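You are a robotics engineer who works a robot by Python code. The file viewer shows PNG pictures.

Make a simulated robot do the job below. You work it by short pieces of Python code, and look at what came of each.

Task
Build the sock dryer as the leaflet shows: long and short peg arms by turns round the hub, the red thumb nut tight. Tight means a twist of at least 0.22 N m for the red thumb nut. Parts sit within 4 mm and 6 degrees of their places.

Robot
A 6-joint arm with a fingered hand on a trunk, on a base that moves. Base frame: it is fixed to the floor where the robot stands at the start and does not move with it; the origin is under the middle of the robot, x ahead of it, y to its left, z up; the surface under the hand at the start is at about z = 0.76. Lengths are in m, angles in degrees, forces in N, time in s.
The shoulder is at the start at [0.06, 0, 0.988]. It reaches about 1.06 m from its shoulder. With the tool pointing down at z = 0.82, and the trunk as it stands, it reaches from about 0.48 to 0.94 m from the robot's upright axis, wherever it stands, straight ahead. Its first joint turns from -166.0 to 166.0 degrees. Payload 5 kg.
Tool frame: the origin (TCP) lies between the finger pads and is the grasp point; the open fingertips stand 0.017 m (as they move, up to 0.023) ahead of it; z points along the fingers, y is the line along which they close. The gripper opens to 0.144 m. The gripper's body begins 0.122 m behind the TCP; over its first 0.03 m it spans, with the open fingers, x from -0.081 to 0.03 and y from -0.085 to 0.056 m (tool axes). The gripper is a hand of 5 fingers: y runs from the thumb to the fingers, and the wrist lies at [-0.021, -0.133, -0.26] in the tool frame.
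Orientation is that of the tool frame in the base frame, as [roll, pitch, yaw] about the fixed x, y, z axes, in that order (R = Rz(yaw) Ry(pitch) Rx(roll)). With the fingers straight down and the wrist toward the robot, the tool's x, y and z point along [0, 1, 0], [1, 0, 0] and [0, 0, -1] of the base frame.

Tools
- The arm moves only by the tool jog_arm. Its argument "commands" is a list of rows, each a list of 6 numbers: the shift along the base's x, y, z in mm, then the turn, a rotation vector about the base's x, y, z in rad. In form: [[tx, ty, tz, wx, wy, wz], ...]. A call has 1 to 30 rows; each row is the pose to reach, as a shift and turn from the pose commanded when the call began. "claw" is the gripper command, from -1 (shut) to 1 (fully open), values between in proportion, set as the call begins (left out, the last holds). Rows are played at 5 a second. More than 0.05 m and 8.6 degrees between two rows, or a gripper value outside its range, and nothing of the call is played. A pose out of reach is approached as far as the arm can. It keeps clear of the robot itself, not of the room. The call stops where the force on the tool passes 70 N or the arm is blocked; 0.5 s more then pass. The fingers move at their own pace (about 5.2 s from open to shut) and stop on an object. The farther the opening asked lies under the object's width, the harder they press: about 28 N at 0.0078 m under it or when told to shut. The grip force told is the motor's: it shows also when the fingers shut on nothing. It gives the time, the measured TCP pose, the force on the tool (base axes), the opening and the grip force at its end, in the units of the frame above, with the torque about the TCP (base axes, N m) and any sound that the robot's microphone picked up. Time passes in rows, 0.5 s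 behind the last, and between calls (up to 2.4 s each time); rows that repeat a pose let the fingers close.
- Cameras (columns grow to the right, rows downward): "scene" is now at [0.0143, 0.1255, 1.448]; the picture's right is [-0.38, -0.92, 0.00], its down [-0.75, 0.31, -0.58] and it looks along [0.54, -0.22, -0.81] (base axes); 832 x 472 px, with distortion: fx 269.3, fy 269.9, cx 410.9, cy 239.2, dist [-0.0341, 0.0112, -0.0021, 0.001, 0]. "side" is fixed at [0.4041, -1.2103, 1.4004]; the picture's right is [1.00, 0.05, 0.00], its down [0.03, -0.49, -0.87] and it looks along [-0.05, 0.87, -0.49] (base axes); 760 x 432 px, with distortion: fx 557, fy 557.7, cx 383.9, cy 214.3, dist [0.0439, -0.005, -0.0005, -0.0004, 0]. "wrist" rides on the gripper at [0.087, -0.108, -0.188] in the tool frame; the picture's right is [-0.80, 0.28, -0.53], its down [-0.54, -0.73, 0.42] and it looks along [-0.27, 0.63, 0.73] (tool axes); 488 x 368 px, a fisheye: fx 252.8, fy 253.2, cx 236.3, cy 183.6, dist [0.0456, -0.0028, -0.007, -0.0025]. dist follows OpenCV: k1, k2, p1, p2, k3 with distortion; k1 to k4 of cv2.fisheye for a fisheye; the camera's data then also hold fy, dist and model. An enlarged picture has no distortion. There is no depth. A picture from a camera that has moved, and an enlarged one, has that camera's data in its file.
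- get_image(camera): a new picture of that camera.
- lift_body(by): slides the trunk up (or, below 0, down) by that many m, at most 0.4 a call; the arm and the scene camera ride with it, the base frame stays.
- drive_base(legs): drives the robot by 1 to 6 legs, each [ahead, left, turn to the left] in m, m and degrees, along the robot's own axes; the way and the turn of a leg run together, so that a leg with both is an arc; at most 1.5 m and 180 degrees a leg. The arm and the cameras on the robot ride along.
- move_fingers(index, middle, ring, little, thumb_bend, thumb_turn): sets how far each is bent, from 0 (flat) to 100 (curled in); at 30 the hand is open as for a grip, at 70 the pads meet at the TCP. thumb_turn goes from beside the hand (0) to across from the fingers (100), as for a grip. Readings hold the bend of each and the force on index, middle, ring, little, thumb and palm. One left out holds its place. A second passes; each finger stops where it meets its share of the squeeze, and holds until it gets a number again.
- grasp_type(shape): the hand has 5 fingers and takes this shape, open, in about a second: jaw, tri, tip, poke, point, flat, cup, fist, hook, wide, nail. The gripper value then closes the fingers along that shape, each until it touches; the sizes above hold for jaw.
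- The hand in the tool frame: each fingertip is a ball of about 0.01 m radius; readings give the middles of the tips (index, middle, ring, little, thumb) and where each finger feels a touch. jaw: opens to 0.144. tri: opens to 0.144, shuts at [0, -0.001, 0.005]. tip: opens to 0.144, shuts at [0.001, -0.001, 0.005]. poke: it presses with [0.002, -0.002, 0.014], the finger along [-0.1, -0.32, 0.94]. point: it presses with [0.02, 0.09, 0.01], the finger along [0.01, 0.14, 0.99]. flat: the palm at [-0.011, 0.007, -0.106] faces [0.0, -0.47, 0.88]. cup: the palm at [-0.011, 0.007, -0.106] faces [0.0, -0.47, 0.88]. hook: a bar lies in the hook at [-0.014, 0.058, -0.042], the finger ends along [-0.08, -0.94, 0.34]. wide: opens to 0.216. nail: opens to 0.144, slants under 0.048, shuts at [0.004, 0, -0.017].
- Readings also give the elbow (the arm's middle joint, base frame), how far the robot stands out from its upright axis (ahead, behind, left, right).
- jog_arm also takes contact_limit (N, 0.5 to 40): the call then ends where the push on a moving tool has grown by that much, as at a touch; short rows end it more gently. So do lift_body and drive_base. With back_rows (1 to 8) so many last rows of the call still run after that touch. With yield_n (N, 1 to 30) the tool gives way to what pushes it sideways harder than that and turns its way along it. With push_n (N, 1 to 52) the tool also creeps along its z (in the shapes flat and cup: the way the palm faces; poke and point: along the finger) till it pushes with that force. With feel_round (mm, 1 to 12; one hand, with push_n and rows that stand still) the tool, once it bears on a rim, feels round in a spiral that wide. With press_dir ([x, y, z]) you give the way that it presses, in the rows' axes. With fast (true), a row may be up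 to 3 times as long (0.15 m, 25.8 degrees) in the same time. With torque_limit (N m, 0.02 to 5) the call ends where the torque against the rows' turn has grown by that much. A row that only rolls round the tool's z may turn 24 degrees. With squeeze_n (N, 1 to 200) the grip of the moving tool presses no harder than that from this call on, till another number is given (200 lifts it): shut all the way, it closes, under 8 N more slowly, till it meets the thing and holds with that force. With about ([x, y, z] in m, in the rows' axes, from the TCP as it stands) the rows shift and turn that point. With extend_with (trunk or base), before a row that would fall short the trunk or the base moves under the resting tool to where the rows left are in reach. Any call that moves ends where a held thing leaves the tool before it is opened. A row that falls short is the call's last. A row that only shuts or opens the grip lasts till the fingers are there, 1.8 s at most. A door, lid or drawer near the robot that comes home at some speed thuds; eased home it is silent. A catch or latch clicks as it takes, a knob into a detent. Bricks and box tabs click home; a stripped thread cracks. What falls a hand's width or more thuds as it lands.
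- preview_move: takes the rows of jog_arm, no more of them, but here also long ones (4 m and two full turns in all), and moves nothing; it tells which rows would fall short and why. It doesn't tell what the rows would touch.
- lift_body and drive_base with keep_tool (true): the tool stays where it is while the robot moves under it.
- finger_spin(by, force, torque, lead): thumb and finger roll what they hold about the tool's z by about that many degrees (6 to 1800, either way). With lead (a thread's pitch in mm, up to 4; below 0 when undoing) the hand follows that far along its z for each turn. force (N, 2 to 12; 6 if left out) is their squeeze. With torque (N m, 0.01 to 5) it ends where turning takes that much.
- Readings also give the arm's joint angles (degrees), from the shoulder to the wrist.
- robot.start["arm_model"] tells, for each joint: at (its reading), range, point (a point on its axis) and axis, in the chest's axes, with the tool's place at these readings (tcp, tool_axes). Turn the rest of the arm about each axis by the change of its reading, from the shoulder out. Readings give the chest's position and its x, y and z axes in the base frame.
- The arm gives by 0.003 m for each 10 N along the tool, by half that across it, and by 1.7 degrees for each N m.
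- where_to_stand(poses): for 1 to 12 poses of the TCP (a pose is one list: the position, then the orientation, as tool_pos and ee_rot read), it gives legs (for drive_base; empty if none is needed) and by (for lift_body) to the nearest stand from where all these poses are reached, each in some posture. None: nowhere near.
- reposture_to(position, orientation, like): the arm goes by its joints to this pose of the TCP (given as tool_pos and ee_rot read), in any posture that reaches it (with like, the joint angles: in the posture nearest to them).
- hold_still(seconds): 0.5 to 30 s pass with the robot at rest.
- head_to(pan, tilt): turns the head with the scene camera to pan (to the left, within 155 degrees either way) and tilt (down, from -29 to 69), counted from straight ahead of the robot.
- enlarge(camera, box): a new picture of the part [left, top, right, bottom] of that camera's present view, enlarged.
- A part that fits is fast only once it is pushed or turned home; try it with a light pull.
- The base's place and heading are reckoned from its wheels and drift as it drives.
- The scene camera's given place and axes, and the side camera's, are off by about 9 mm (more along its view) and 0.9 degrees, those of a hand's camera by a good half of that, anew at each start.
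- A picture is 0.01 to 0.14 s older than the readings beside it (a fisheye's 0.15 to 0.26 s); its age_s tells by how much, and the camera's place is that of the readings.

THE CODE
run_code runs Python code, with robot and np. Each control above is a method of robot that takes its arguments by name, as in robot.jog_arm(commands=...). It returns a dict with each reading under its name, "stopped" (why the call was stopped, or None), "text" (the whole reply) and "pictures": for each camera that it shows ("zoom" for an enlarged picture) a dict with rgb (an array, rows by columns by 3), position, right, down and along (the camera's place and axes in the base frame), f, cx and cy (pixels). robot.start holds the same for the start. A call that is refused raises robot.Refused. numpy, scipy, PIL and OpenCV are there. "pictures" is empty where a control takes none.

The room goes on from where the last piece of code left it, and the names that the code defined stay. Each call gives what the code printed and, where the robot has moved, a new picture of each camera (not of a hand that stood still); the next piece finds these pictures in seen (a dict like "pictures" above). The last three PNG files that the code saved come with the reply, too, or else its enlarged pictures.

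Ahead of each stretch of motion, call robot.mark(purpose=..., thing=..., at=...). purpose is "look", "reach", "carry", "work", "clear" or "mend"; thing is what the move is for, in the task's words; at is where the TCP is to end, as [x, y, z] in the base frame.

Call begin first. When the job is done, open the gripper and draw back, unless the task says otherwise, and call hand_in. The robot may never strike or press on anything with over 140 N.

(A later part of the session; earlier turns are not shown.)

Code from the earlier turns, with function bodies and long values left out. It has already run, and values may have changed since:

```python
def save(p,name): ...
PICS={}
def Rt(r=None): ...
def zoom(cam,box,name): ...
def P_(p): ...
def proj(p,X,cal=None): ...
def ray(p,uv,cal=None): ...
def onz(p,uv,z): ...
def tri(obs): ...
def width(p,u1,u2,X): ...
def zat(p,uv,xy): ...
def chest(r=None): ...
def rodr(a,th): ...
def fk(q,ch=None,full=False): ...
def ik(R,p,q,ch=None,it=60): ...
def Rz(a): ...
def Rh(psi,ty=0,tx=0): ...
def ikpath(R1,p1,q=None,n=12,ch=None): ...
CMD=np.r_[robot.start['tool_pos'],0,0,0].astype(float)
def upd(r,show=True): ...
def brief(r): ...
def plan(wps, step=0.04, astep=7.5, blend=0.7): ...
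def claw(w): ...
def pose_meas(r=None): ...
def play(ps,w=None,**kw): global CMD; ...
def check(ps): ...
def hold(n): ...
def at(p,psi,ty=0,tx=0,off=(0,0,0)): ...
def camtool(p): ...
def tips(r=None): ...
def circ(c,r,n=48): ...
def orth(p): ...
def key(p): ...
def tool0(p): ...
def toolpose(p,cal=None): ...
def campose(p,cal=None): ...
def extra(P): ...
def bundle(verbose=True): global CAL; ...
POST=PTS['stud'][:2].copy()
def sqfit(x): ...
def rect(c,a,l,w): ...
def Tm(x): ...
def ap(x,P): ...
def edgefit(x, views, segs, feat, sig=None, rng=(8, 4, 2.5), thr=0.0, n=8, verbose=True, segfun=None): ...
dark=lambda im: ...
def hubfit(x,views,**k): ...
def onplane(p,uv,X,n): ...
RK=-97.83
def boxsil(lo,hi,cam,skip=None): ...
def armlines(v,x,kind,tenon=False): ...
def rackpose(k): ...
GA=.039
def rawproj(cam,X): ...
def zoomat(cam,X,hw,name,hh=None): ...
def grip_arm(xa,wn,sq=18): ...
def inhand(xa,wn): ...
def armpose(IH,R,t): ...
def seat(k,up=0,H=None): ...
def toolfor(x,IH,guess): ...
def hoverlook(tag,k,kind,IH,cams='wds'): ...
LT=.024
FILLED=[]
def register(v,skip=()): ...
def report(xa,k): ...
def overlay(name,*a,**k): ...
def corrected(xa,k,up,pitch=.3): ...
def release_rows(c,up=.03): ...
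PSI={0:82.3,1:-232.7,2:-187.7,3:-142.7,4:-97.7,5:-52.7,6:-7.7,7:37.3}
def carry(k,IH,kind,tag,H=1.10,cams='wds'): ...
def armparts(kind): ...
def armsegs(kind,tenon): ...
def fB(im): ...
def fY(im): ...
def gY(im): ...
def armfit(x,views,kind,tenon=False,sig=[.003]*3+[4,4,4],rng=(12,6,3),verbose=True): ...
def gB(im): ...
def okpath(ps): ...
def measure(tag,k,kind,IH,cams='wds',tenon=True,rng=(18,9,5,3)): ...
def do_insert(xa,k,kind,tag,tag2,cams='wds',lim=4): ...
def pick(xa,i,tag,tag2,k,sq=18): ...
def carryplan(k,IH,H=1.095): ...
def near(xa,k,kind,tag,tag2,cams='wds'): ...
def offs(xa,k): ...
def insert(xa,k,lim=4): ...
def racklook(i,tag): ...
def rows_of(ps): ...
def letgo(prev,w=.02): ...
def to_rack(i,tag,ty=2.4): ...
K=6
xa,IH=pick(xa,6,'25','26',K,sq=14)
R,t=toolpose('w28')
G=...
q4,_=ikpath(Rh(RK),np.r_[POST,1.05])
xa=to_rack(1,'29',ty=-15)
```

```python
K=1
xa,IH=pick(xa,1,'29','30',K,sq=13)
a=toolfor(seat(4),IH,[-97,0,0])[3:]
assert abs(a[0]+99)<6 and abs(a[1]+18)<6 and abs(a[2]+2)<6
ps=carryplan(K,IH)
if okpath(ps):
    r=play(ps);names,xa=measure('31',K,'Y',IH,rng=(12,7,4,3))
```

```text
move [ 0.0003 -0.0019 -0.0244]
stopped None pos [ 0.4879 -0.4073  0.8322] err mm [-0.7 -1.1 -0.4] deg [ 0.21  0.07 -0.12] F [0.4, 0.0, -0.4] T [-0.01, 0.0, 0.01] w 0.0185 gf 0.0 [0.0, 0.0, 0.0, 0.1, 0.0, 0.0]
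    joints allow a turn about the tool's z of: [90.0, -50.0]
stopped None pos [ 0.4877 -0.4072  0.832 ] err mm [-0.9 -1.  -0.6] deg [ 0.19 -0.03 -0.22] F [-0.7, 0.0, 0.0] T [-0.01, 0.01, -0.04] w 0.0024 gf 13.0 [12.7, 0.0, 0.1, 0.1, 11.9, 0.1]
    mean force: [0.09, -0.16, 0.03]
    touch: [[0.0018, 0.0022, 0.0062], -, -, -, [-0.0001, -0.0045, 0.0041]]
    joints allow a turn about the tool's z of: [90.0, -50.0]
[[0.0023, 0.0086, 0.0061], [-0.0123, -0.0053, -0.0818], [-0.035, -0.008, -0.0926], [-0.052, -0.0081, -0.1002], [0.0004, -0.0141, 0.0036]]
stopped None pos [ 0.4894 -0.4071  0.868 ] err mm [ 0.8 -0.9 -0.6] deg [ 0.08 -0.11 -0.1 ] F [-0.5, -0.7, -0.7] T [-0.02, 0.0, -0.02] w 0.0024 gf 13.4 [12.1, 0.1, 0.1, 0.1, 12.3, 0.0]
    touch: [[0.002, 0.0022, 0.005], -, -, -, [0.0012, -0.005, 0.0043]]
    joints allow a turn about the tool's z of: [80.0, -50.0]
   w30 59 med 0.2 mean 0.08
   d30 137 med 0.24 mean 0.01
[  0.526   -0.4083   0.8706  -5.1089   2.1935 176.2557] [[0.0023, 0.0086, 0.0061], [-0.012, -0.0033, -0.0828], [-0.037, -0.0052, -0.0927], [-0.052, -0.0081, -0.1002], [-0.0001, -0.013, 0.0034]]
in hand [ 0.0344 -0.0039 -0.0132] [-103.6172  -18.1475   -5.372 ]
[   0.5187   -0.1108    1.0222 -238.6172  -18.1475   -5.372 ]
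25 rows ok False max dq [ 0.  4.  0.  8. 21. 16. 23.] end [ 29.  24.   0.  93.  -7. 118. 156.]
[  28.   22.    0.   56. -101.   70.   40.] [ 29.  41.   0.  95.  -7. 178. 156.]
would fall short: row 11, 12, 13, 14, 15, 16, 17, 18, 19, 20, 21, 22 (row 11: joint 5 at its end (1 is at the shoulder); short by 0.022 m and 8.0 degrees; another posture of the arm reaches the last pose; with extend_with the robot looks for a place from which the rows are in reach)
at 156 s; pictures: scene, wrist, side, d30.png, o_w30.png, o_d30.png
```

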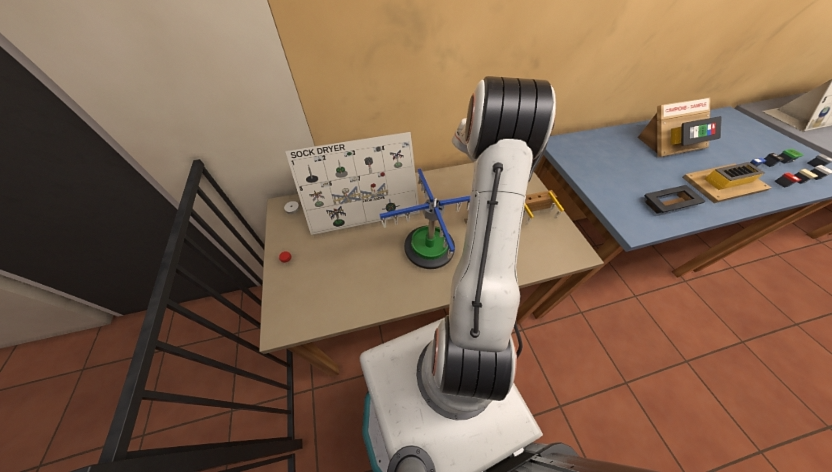

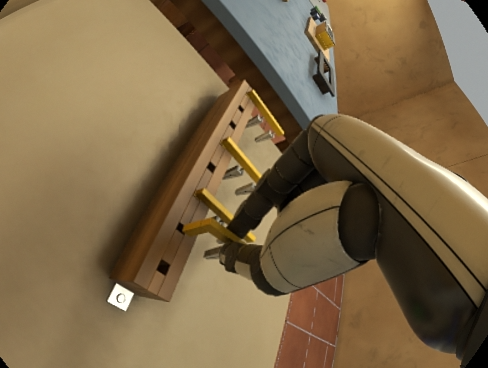

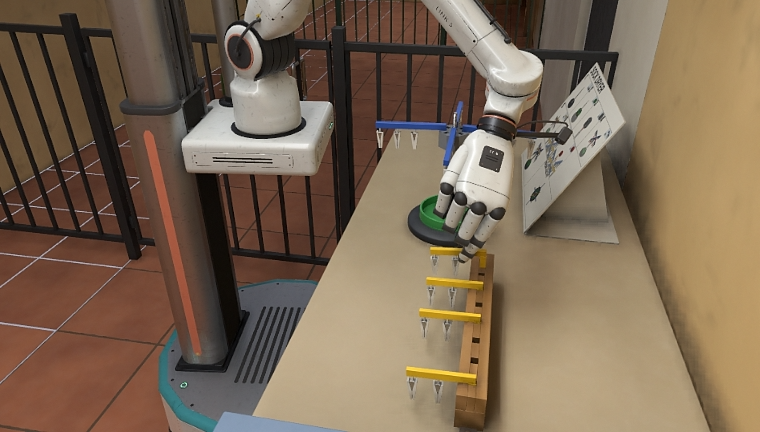

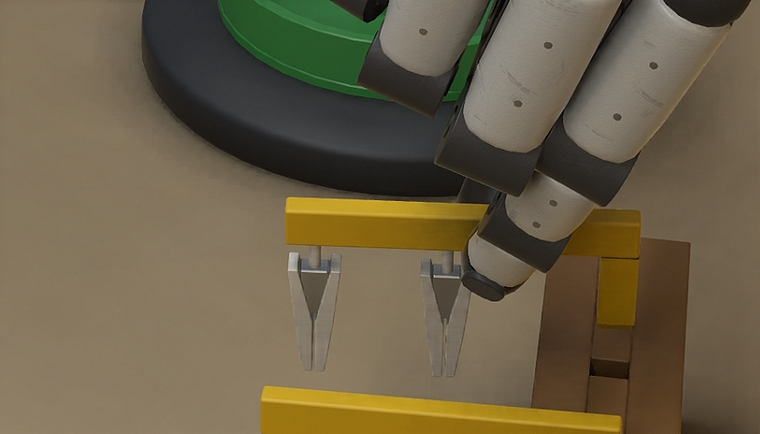

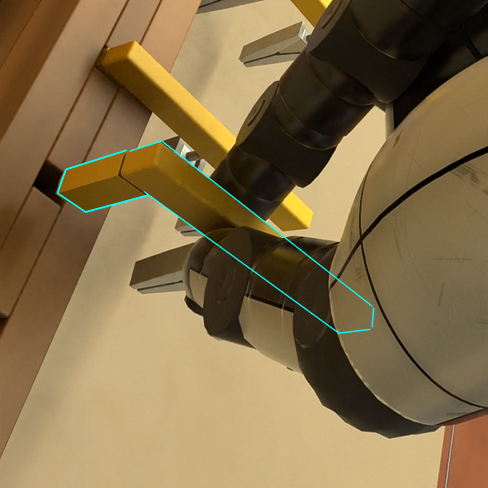

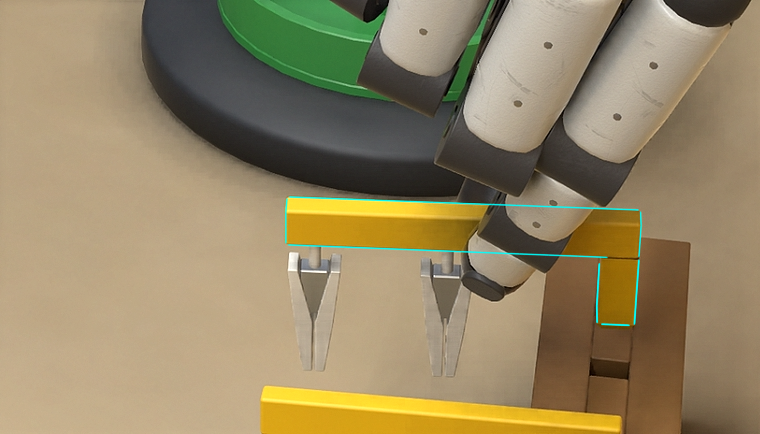

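```python
K=5
robot.mark(purpose='carry',thing='short peg arm',at=list(ap(seat(K),[GA,0,-.001])))
ps=carryplan(K,IH,H=1.085)
if okpath(ps):
    r=play(ps);names,xa=measure('31',K,'Y',IH,rng=(12,7,4,3))
```

```text
[  0.4367  -0.1766   1.0222 -58.6172 -18.1475  -5.372 ]
17 rows ok True max dq [5. 6. 0. 7. 1. 2. 5.] end [  2.  -9.   0. 134. -74.  67.  64.]
[  2. -12.   0.  95. -74.  67.  49.] [ 29.  36.   0. 134. -67.  80.  73.]
every row is in reach
stopped None pos [ 0.4372 -0.1779  1.0214] err mm [ 0.5 -1.3 -0.8] deg [-0.02  0.17 -0.11] F [-0.1, 0.1, -0.2] T [0.01, 0.02, 0.0] w 0.0025 gf 13.0 [12.5, 0.1, 0.0, 0.1, 12.3, 0.0]
    touch: [[0.0021, 0.002, 0.0052], -, -, -, [0.0014, -0.0045, 0.0042]]
    joints allow a turn about the tool's z of: [170.0, -40.0]
   w31 116 med 0.27 mean 0.02
   reg w31 [ 2.4 -3.2] -7.75
   d31 61 med 0.24 mean 0.01
   reg d31 [-1.7 -0.3] -7.71
   s31 92 med 0.23 mean 0.02
   reg s31 [-1.1 -1.4] -7.71
   w31 72 med 0.41 mean 0.13
   d31 84 med 0.26 mean 0.25
   s31 82 med 0.43 mean -0.07
arm [   0.4658   -0.1535    1.0209    0.4542   -0.9608 -143.5482] 
 tip-socket mm [ 0.1  -0.95  4.33] in socket axes [0.5  0.82 4.33] yaw err -0.85
at 160 s; pictures: scene, wrist, side, o_w31.png, o_d31.png, o_s31.png
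```

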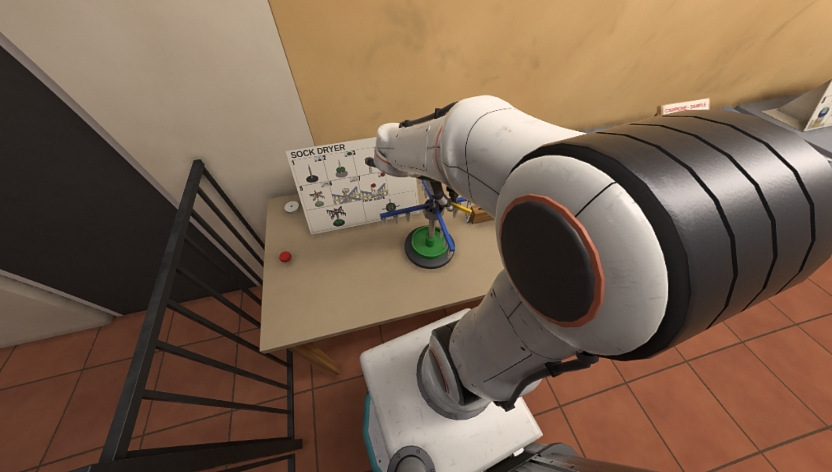

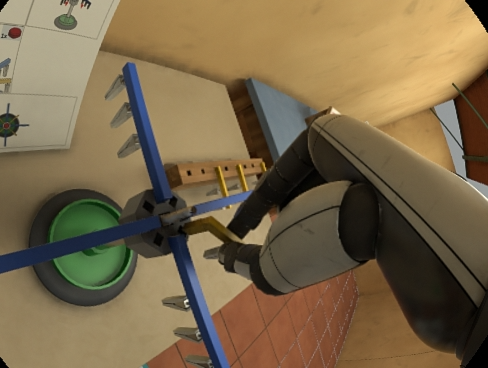

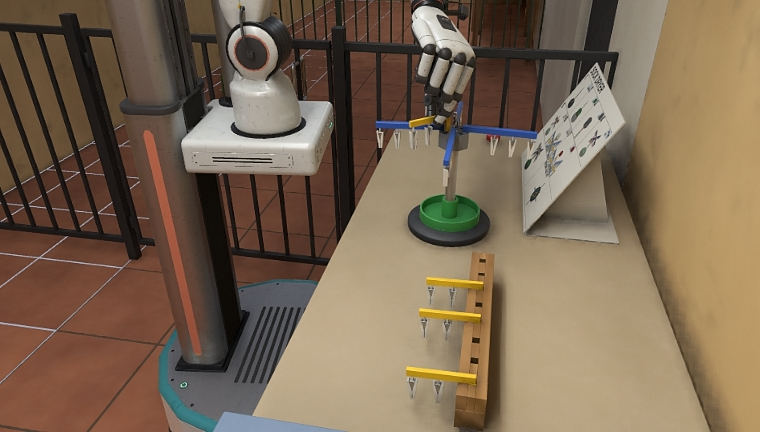

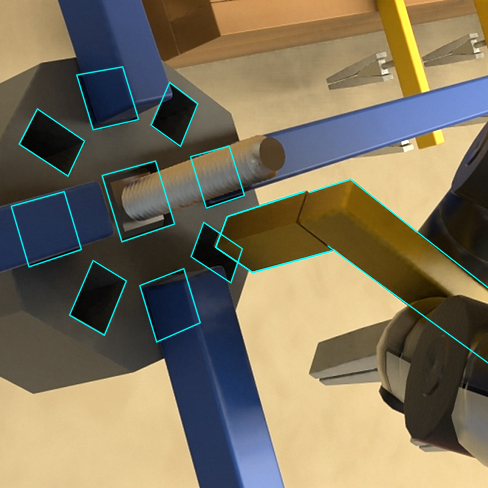

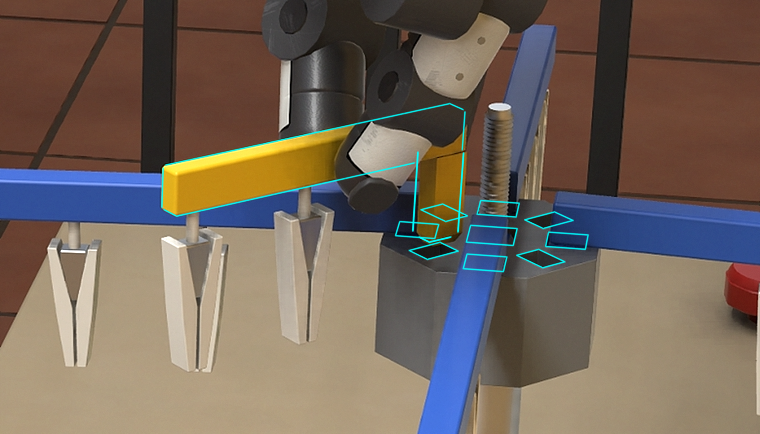

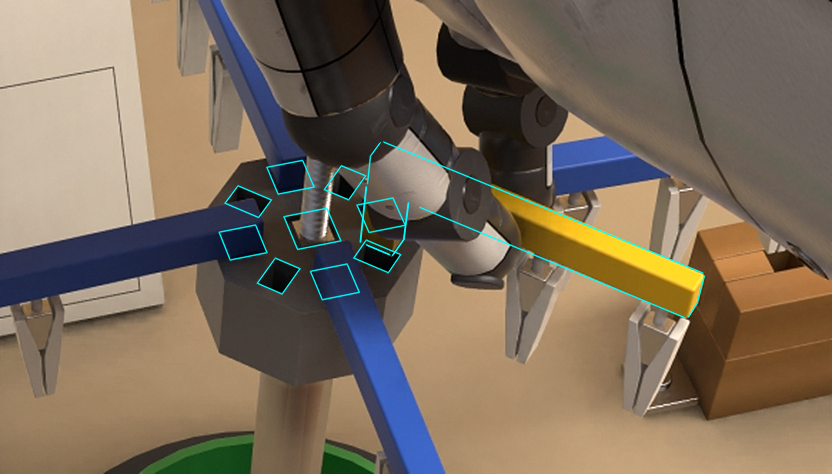

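```python
names,xa=do_insert(xa,K,'Y','31','32')
```

```text
stopped None pos [ 0.4357 -0.1768  0.9926] err mm [-0.8 -0.2  0.4] deg [-0.08  0.27 -0.03] F [0.2, -0.7, 0.7] T [0.0, 0.02, 0.03] w 0.0025 gf 13.1 [12.4, 0.1, 0.0, 0.0, 12.6, 0.0]
    touch: [[0.0014, 0.0028, 0.0047], -, -, -, [0.0011, -0.0054, 0.0035]]
    joints allow a turn about the tool's z of: [170.0, -30.0]
left -0.0005554490985604232
   w32 101 med 0.27 mean 0.11
   reg w32 [5.5 1.4] -7.21
   d32 75 med 0.23 mean -0.02
   reg d32 [-1.1 -0.3] -7.69
   s32 69 med 0.26 mean 0.02
   reg s32 [-0.7 -1.4] -7.67
   w32 19 med 0.25 mean 0.2
   d32 70 med 0.26 mean 0.24
   s32 67 med 0.23 mean -0.01
arm [   0.4649   -0.1538    0.9927    0.6418    1.2595 -142.8276] 
 tip-socket mm [  0.41  -0.58 -24.06] in socket axes [  0.02   0.71 -24.06] yaw err -0.13
at 163 s; pictures: scene, wrist, side, o_w32.png, o_d32.png, o_s32.png
```

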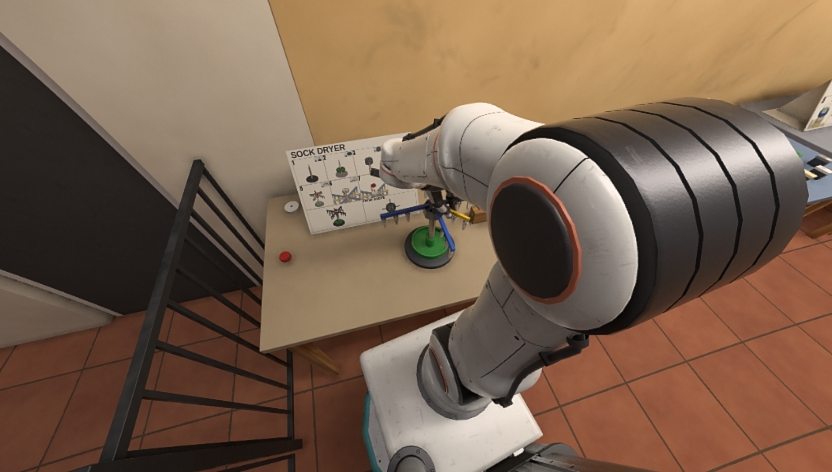

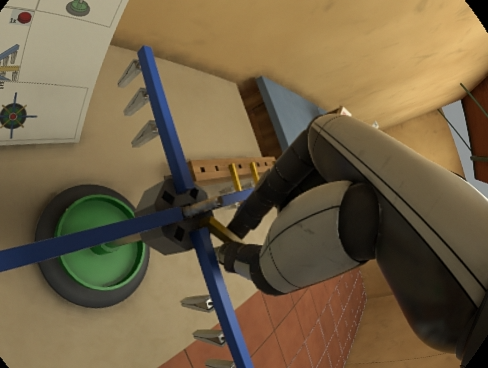

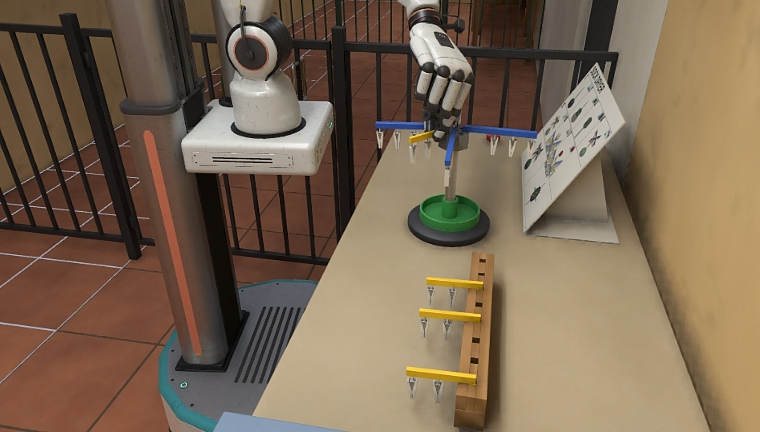

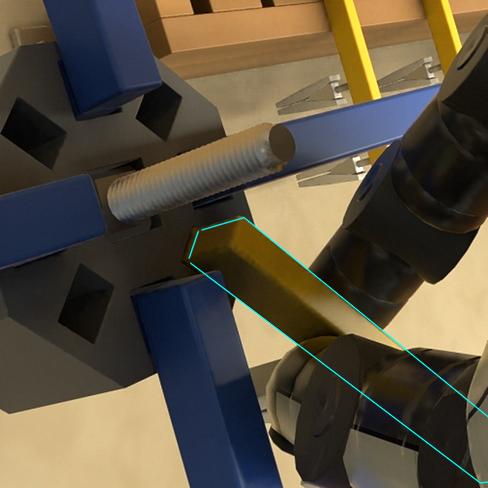

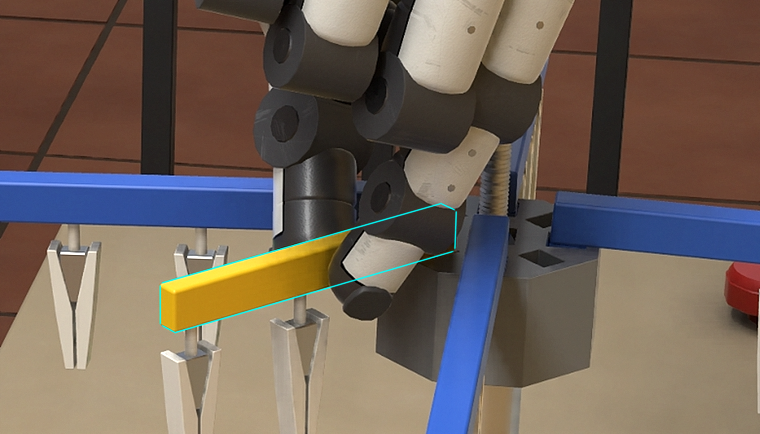

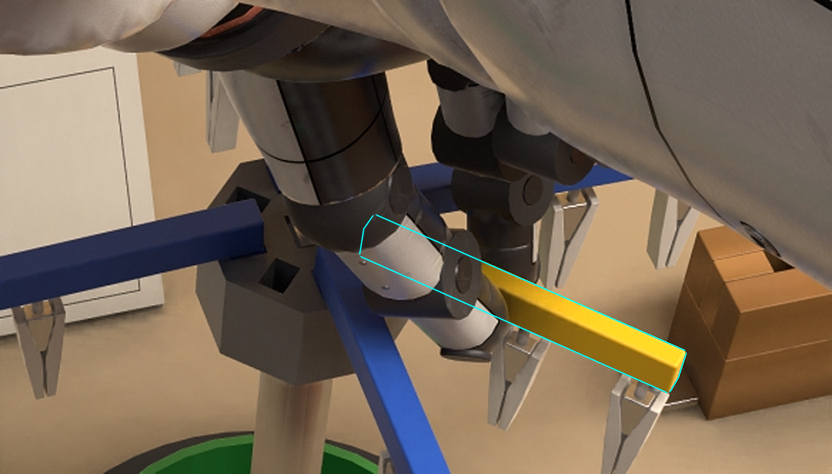

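```python
FILLED.append(K)
letgo('Y',w=.017)
xa=to_rack(2,'33',ty=0)
K=3
xa,IH=pick(xa,2,'33','34',K,sq=13)
a=toolfor(seat(4),IH,[-97,0,0])[3:]
assert abs(a[0]+100)<6 and abs(a[1]+3)<6 and abs(a[2]+3)<6
ps=carryplan(K,IH,H=1.085)
if okpath(ps):
    r=play(ps);names,xa=measure('35',K,'Y',IH,rng=(12,7,4,3))
```

```text
stopped None pos [ 0.4355 -0.1772  1.0131] err mm [-1.  -0.6 -1.1] deg [-0.08  0.27 -0.13] F [-0.5, -0.2, -0.3] T [0.02, 0.03, 0.0] w 0.0164 gf 0.0 [0.0, 0.0, 0.0, 0.0, 0.0, 0.0]
    joints allow a turn about the tool's z of: [170.0, -40.0]
17 rows ok True max dq [6. 4. 0. 5. 2. 3. 7.] end [ 37.  31.   0. 107. -70.  45.  95.]
every row is in reach
stopped None pos [ 0.481  -0.446   0.8571] err mm [-0.3 -0.3  0.1] deg [ 0.2  -0.03 -0.07] F [0.3, -0.2, -0.6] T [0.0, 0.0, 0.01] w 0.0164 gf 0.1 [0.0, 0.0, 0.0, 0.0, 0.0, 0.1]
    joints allow a turn about the tool's z of: [170.0, -40.0]
   w33 34 med 0.24 mean 0.24
   d33 104 med 0.25 mean 0.02
[  0.5201  -0.451    0.8343   0.1026   2.2903 172.3696] [-0.0001 -0.001   0.0006  0.1026 -0.1097  0.1996]
move [ 0.0008 -0.0008 -0.0242]
stopped None pos [ 0.4805 -0.4458  0.833 ] err mm [-1.6  0.6  0.2] deg [ 0.2  -0.03 -0.07] F [0.6, -0.3, -0.8] T [0.0, 0.0, -0.01] w 0.0164 gf 0.1 [0.0, 0.0, 0.1, 0.0, 0.0, 0.0]
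    joints allow a turn about the tool's z of: [170.0, -270.0]
stopped None pos [ 0.4821 -0.4461  0.8324] err mm [-0.   0.3 -0.4] deg [ 0.1  -0.01 -0.07] F [0.0, -1.1, 0.7] T [-0.01, 0.01, 0.0] w 0.0001 gf 13.2 [15.3, 0.0, 0.0, 0.0, 14.0, 0.0]
    mean force: [-0.15, -0.52, 0.8]
    touch: [[0.0018, 0.0035, 0.007], -, -, -, [0.0003, -0.0043, 0.0042]]
    joints allow a turn about the tool's z of: [170.0, -270.0]
[[0.0015, 0.0091, 0.0076], [-0.0116, -0.0052, -0.0814], [-0.0346, -0.0092, -0.091], [-0.0519, -0.0088, -0.0978], [0.0, -0.0132, 0.004]]
stopped None pos [ 0.4817 -0.4467  0.8687] err mm [-0.4 -0.3 -0.1] deg [-0.03 -0.2  -0.17] F [-0.2, -0.4, -0.3] T [0.03, -0.01, 0.0] w 0.0001 gf 13.2 [14.3, 0.0, 0.1, 0.1, 14.3, 0.1]
    touch: [[0.0007, 0.002, 0.0061], -, -, -, [0.0, -0.005, 0.0053]]
    joints allow a turn about the tool's z of: [170.0, -40.0]
   w34 26 med 0.47 mean 0.1
   d34 145 med 0.21 mean 0.05
[  0.5194  -0.449    0.8697  -3.874    1.0319 175.6642] [[0.0015, 0.0091, 0.0076], [-0.012, -0.0036, -0.0827], [-0.0353, -0.0071, -0.0919], [-0.0526, -0.0064, -0.1001], [-0.001, -0.0135, 0.0035]]
in hand [ 0.038  -0.0028 -0.002 ] [-101.5319   -2.1697   -3.9623]
[   0.4449   -0.1013    1.0233 -146.5319   -2.1697   -3.9623]
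20 rows ok True max dq [4. 3. 0. 3. 3. 8. 4.] end [  1.  14.   0. 105. -61. 119. 109.]
[  1.  10.   0.  95. -70.  48.  71.] [ 36.  29.   0. 105. -61. 129. 109.]
every row is in reach
stopped None pos [ 0.4464 -0.1018  1.0232] err mm [ 1.5 -0.5 -0.1] deg [0.17 0.16 0.03] F [0.3, 1.0, 0.2] T [-0.04, 0.0, 0.0] w 0.0001 gf 13.1 [14.0, 0.0, 0.1, 0.1, 14.0, 0.0]
    touch: [[0.0006, 0.0024, 0.0062], -, -, -, [-0.0001, -0.0055, 0.0039]]
    joints allow a turn about the tool's z of: [90.0, -120.0]
   w35 90 med 0.26 mean -0.25
   reg w35 [-0.2 -0.3] -7.62
   d35 60 med 0.21 mean -0.01
   reg d35 [-1.3 -0.1] -7.7
   s35 11 med 1.24 mean -0.27
   reg s35 [-4.9  1.2] -7.7
   w35 107 med 0.3 mean -0.19
   d35 123 med 0.29 mean 0.23
   s35 57 med 0.28 mean 0.22
arm [  0.4689  -0.1317   1.0222   0.7732  -0.708  127.0668] 
 tip-socket mm [-0.05 -0.22  5.54] in socket axes [-0.15  0.18  5.54] yaw err -0.23
at 180 s; pictures: scene, wrist, side, o_w35.png, o_d35.png, o_s35.png
```

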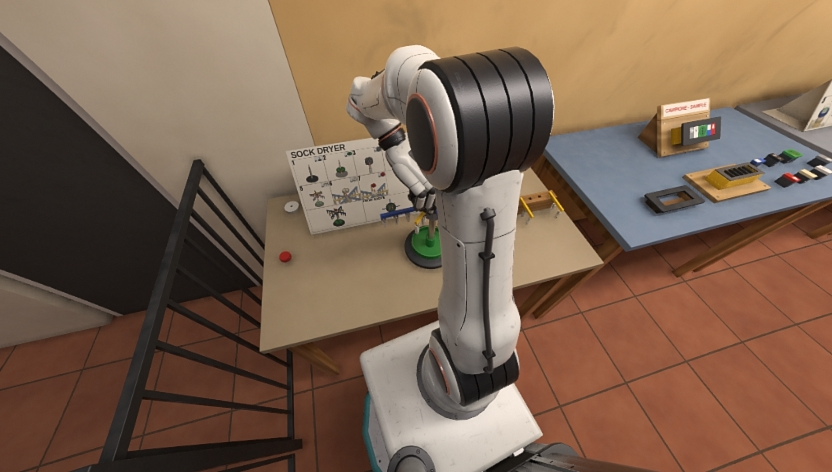

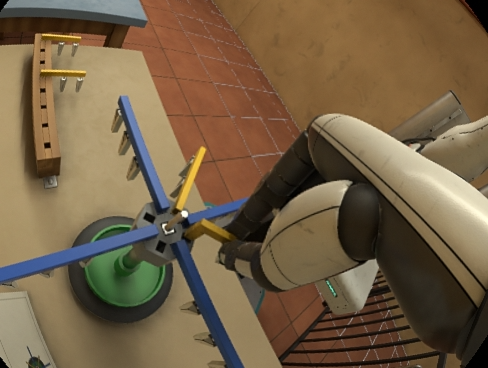

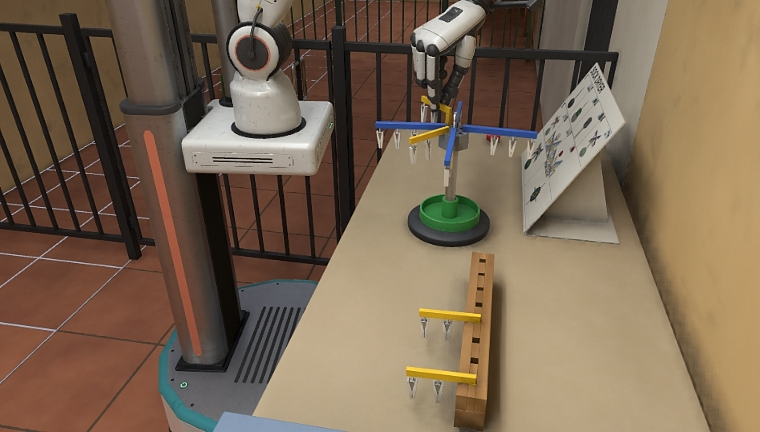

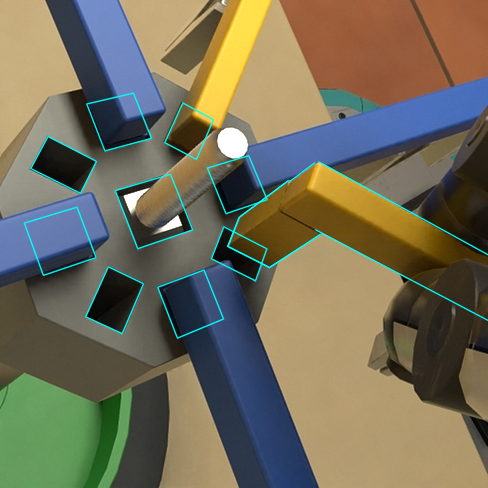

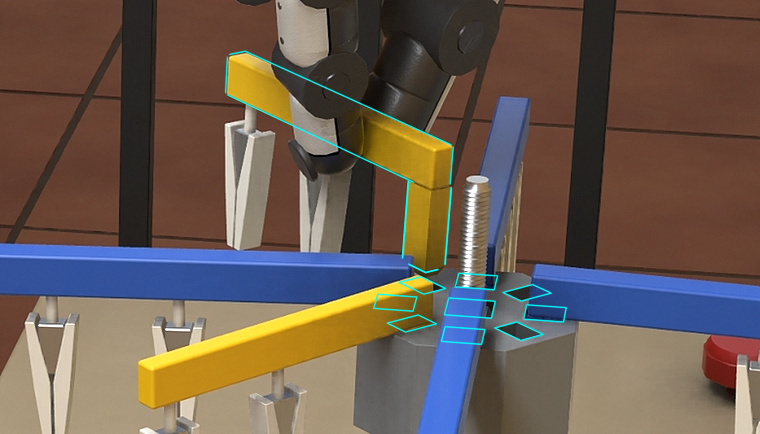

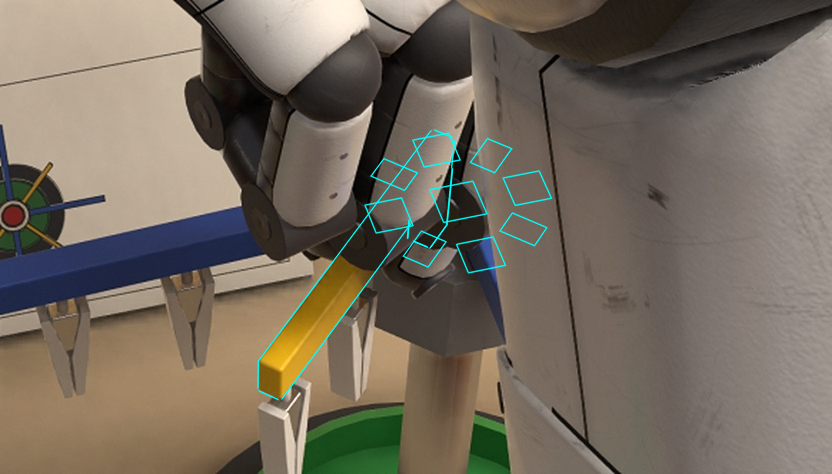

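```python
PICS['s35']['cx']+=4.0;PICS['s35']['cy']-=2.5
xa=armfit(xa,names,'Y',True,rng=(7,4,3));report(xa,K)
assert np.linalg.norm(offs(xa,K)[:2])<.002
names,xa=do_insert(xa,K,'Y','35','36',cams='wd')
```

```text
w35 107 med 0.27 mean -0.22
   d35 122 med 0.5 mean 0.27
   s35 56 med 0.24 mean 0.0
arm [  0.4687  -0.1316   1.0223   0.7043  -0.2539 126.5566] 
 tip-socket mm [ 0.03 -0.28  5.67] in socket axes [-0.24  0.14  5.67] yaw err -0.74
stopped None pos [ 0.4443 -0.1022  0.9916] err mm [ 0.3 -0.8 -0.7] deg [ 0.19 -0.03 -0.24] F [0.4, 0.1, 0.5] T [0.02, -0.01, -0.01] w 0.0001 gf 13.2 [14.4, 0.0, 0.0, 0.0, 14.4, 0.0]
    touch: [[0.0008, 0.0015, 0.006], -, -, -, [0.0002, -0.0047, 0.0053]]
    joints allow a turn about the tool's z of: [90.0, -120.0]
left -0.0019539526018038655
   w36 90 med 0.47 mean -0.22
   reg w36 [ 3.7 -2.6] -7.54
   d36 60 med 0.23 mean 0.02
   reg d36 [-1.9 -0.5] -7.69
   w36 37 med 0.19 mean 0.09
   d36 47 med 0.21 mean 0.04
arm [  0.4676  -0.1314   0.9927   0.5347   1.5161 127.2026] 
 tip-socket mm [ -0.44  -1.02 -24.1 ] in socket axes [ -0.55   0.97 -24.1 ] yaw err -0.1
at 183 s; pictures: scene, wrist, side, d36.png, o_w36.png, o_d36.png
```

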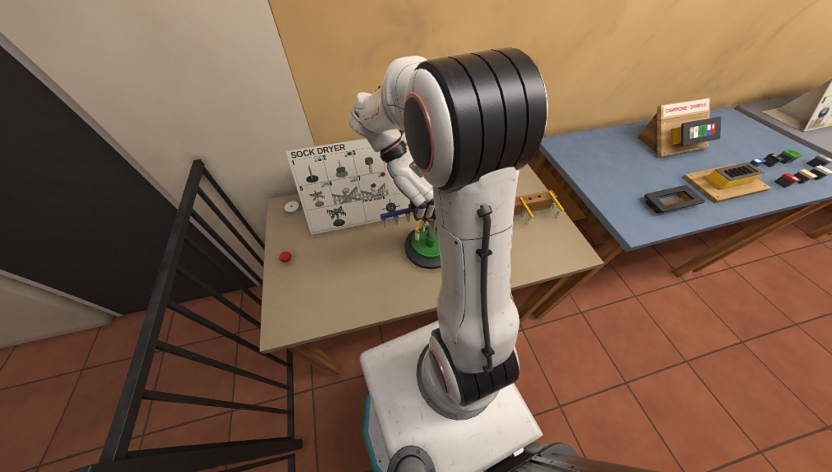

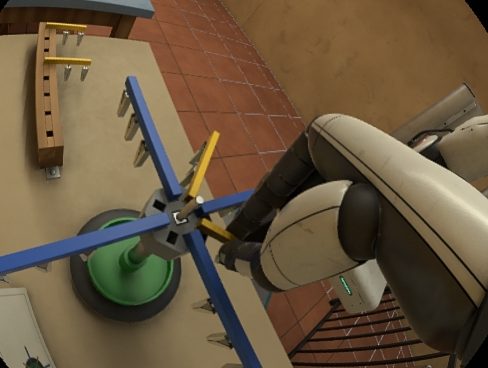

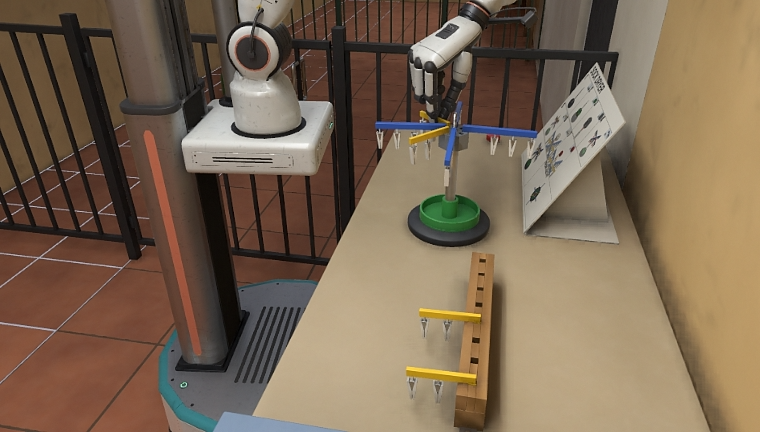

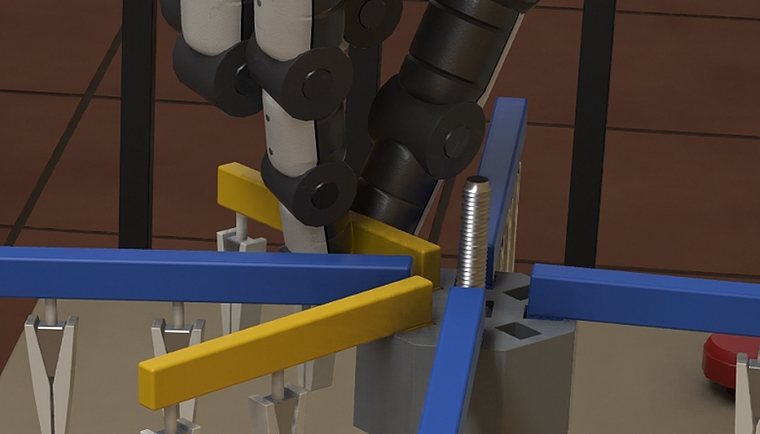

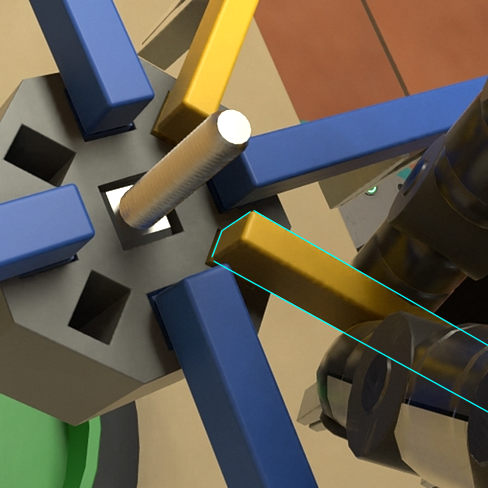

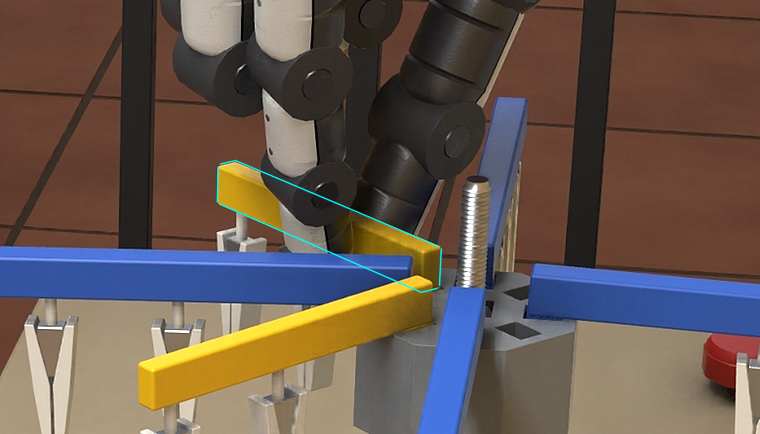

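```python
FILLED.append(K)
letgo('Y',w=.017)
xa=to_rack(4,'37',ty=-3)
K=1
xa,IH=pick(xa,4,'37','38',K,sq=13)
a=toolfor(seat(4),IH,[-97,0,0])[3:]
def carryplan(k,IH,H=1.085,fr=.28,dx=0):
    h=toolfor(seat(k,LT+.007),IH,[PSI[k],0,0]);c=CMD.copy()
    a=c.copy();a[2]=max(.925,c[2]+.001);b=c+(h-c)*fr;b[:2]=c[:2]+(h[:2]-c[:2])*.2;b[0]+=dx;b[2]=H;e=h.copy();e[2]=H
    ps=plan([(a,.028),b,e,(h+[0,0,.015,0,0,0],.025),(h,.008)],step=.04,astep=8.3)
    qs=check(ps);print(qs.min(0).round(0),qs.max(0).round(0))
    return ps
for fr in(.28,.6,.8):ps=carryplan(K,IH,fr=fr)
h=toolfor(seat(K),IH,[PSI[K],0,0]);print(h);qs=check(np.vstack([ps,h]))
```

```text
stopped None pos [ 0.444  -0.101   1.0146] err mm [-0.   0.4  0.3] deg [ 0.25 -0.11 -0.14] F [0.4, 0.2, 0.2] T [0.02, 0.03, -0.03] w 0.0172 gf 0.0 [0.0, 0.0, 0.1, 0.1, 0.0, 0.0]
    joints allow a turn about the tool's z of: [90.0, -120.0]
21 rows ok True max dq [4. 3. 0. 4. 2. 6. 5.] end [ 43.  38.   0.  95. -66.  46.  82.]
every row is in reach
stopped None pos [ 0.4693 -0.5286  0.8573] err mm [-0.8  0.3  0.3] deg [0.13 0.18 0.02] F [-0.6, 0.5, 0.4] T [-0.02, -0.01, -0.01] w 0.0172 gf 0.1 [0.1, 0.1, 0.0, 0.1, 0.0, 0.0]
    joints allow a turn about the tool's z of: [80.0, -30.0]
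   w37 37 med 0.19 mean 0.19
   d37 101 med 0.24 mean 0.02
[  0.5087  -0.5342   0.8343  -0.0458   2.2073 172.4273] [-0.0002 -0.0009  0.0007 -0.0458 -0.1927  0.2573]
move [ 0.0007 -0.0016 -0.0249]
stopped None pos [ 0.4711 -0.5326  0.8309] err mm [ 0.3 -2.  -1.2] deg [0.13 0.18 0.02] F [-0.4, 0.7, -0.7] T [0.0, 0.05, -0.05] w 0.0172 gf 0.1 [0.0, 0.0, 0.0, 0.0, 0.0, 0.0]
    joints allow a turn about the tool's z of: [80.0, -30.0]
stopped None pos [ 0.4708 -0.5327  0.831 ] err mm [-0.  -2.1 -1.1] deg [0.04 0.3  0.03] F [-0.2, -0.5, -0.2] T [0.01, 0.03, -0.03] w 0.0049 gf 13.1 [11.1, 0.0, 0.0, 0.1, 10.6, 0.1]
    mean force: [0.01, -0.04, 0.16]
    touch: [[0.0024, 0.0018, 0.0048], -, -, -, [0.0006, -0.004, 0.0039]]
    joints allow a turn about the tool's z of: [80.0, -30.0]
[[0.0032, 0.0104, 0.0048], [-0.0117, -0.0034, -0.0818], [-0.0355, -0.0078, -0.0918], [-0.0518, -0.0082, -0.1003], [0.0, -0.0126, 0.0051]]
stopped None pos [ 0.4717 -0.5316  0.8676] err mm [ 0.9 -1.  -0.5] deg [0.11 0.09 0.02] F [-0.7, -0.5, -0.2] T [0.01, 0.03, -0.01] w 0.0049 gf 12.8 [11.2, 0.0, 0.0, 0.0, 11.2, 0.0]
    touch: [[0.0017, 0.003, 0.0043], -, -, -, [0.0006, -0.0043, 0.0044]]
    joints allow a turn about the tool's z of: [80.0, -30.0]
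   w38 29 med 0.28 mean 0.27
   d38 137 med 0.24 mean 0.02
[  0.5093  -0.5331   0.8709  -3.8782   1.3605 176.4787] [[0.0023, 0.0106, 0.0059], [-0.0117, -0.0038, -0.0836], [-0.0359, -0.0063, -0.0929], [-0.0518, -0.0082, -0.1003], [0.0003, -0.0127, 0.0037]]
in hand [ 0.0377 -0.0034 -0.0068] [-102.4487   -5.6709   -3.9238]
25 rows ok False max dq [ 2.  3.  0.  5.  4. 13.  3.] end [  24.   27.    0.   87. -112.  238.   70.]
[  24.   26.    0.   62. -112.   50.   69.] [ 43.  37.   0.  93. -62. 238.  80.]
27 rows ok False max dq [ 2.  6.  0. 10. 37. 34. 40.] end [ 24.  27.   0.  87. -17. 122. 166.]
[  24.   26.    0.   37. -123.   50.   32.] [ 43.  53.   0.  93. -17. 197. 166.]
30 rows ok False max dq [ 3.  8.  0. 15. 37. 40. 39.] end [  24.   27.    0.   87. -112.  238.   70.]
[  24.   26.    0.   20. -124.   50.   32.] [ 43.  62.   0.  93. -62. 238. 109.]
[   0.5201   -0.1105    0.9899 -237.4487   -5.6709   -3.9238]
31 rows ok False max dq [ 3.  8.  0. 15. 37. 40. 39.] end [  24.   29.    0.   88. -115.  243.   66.]
at 196 s; pictures: scene, wrist, side, d38.png, o_w38.png, o_d38.png
```

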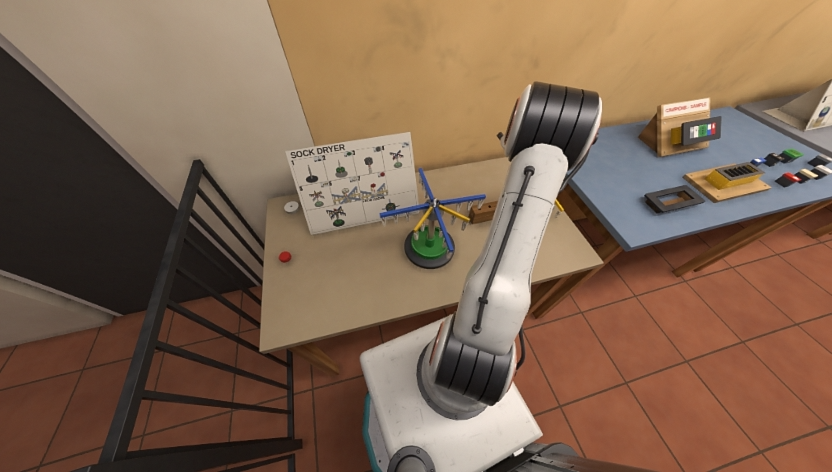

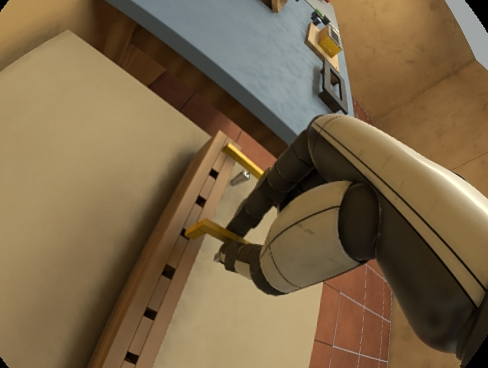

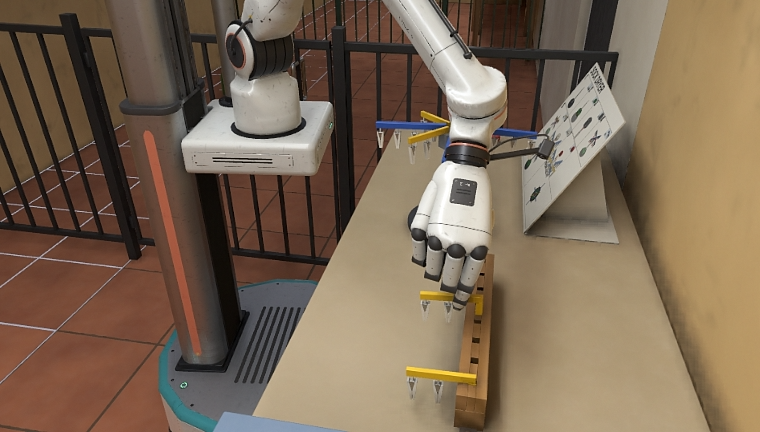

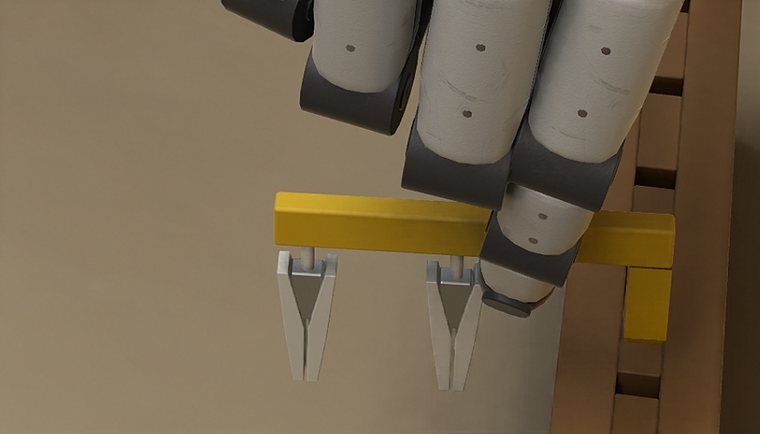

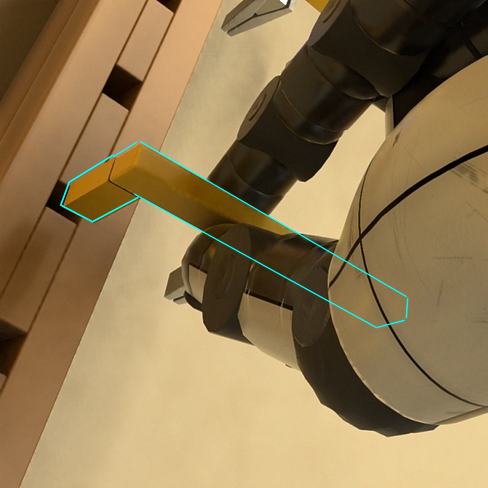

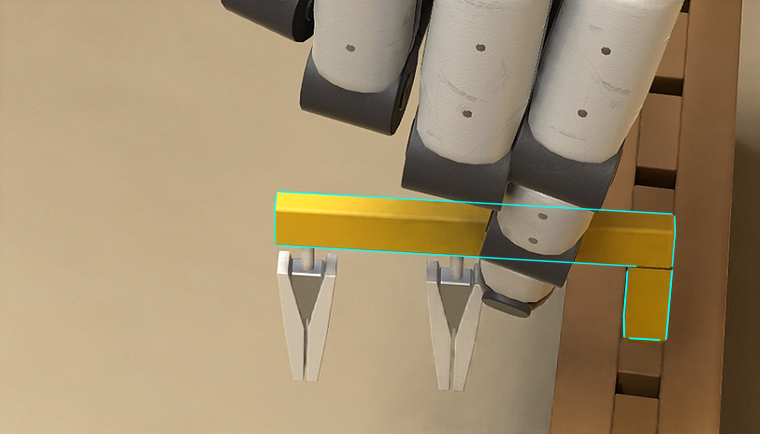

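```python
h=toolfor(seat(K,LT+.007),IH,[PSI[K],0,0]);c=CMD.copy();H=1.09
a=c.copy();a[2]=.925;e=h.copy();e[2]=H
ps=plan([(a,.028),[.465,-.43,H,-125,-2,0],[.47,-.23,H,-182,0,4],e,(h+[0,0,.015,0,0,0],.025),(h,.008)],step=.04,astep=8.0)
qs=check(np.vstack([ps,toolfor(seat(K),IH,[PSI[K],0,0])]));print(qs.min(0).round(0),qs.max(0).round(0))
if qs[:,5].max()<161 and okpath(ps):
    r=play(ps);names,xa=measure('39',K,'Y',IH,rng=(12,7,4,3))
```

```text
28 rows ok True max dq [ 2.  3.  0.  2.  9.  9. 10.] end [ 24.  29.   0.  88. -14. 117. 167.]
[ 22.  21.   0.  77. -68.  50.  71.] [ 43.  37.   0.  93. -14. 148. 167.]
every row is in reach
stopped None pos [ 0.5209 -0.1104  1.0209] err mm [0.8 0.1 0. ] deg [-0.   -0.04 -0.35] F [0.3, -1.2, 0.4] T [0.01, 0.0, 0.0] w 0.004 gf 13.5 [11.1, 0.0, 0.0, 0.0, 11.1, 0.0]
    touch: [[0.0015, 0.0032, 0.0043], -, -, -, [0.0025, -0.0034, 0.0042]]
    joints allow a turn about the tool's z of: [0.0, -200.0]
   w39 58 med 0.55 mean 0.0
   reg w39 [-0.5  1.7] -7.76
   d39 43 med 0.46 mean -0.05
   reg d39 [-2.1  0.2] -7.72
   s39 56 med 0.49 mean 0.02
   reg s39 [ 1.4 -1.4] -7.72
   w39 109 med 1.02 mean -0.5
   d39 119 med 0.5 mean 0.01
   s39 113 med 0.29 mean -0.18
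arm [ 0.4895 -0.1317  1.0215  0.2888 -0.0239 35.2269] 
 tip-socket mm [-0.54  2.59  4.79] in socket axes [1.14 2.39 4.79] yaw err -2.07
at 203 s; pictures: scene, wrist, side, o_w39.png, o_d39.png, o_s39.png
```

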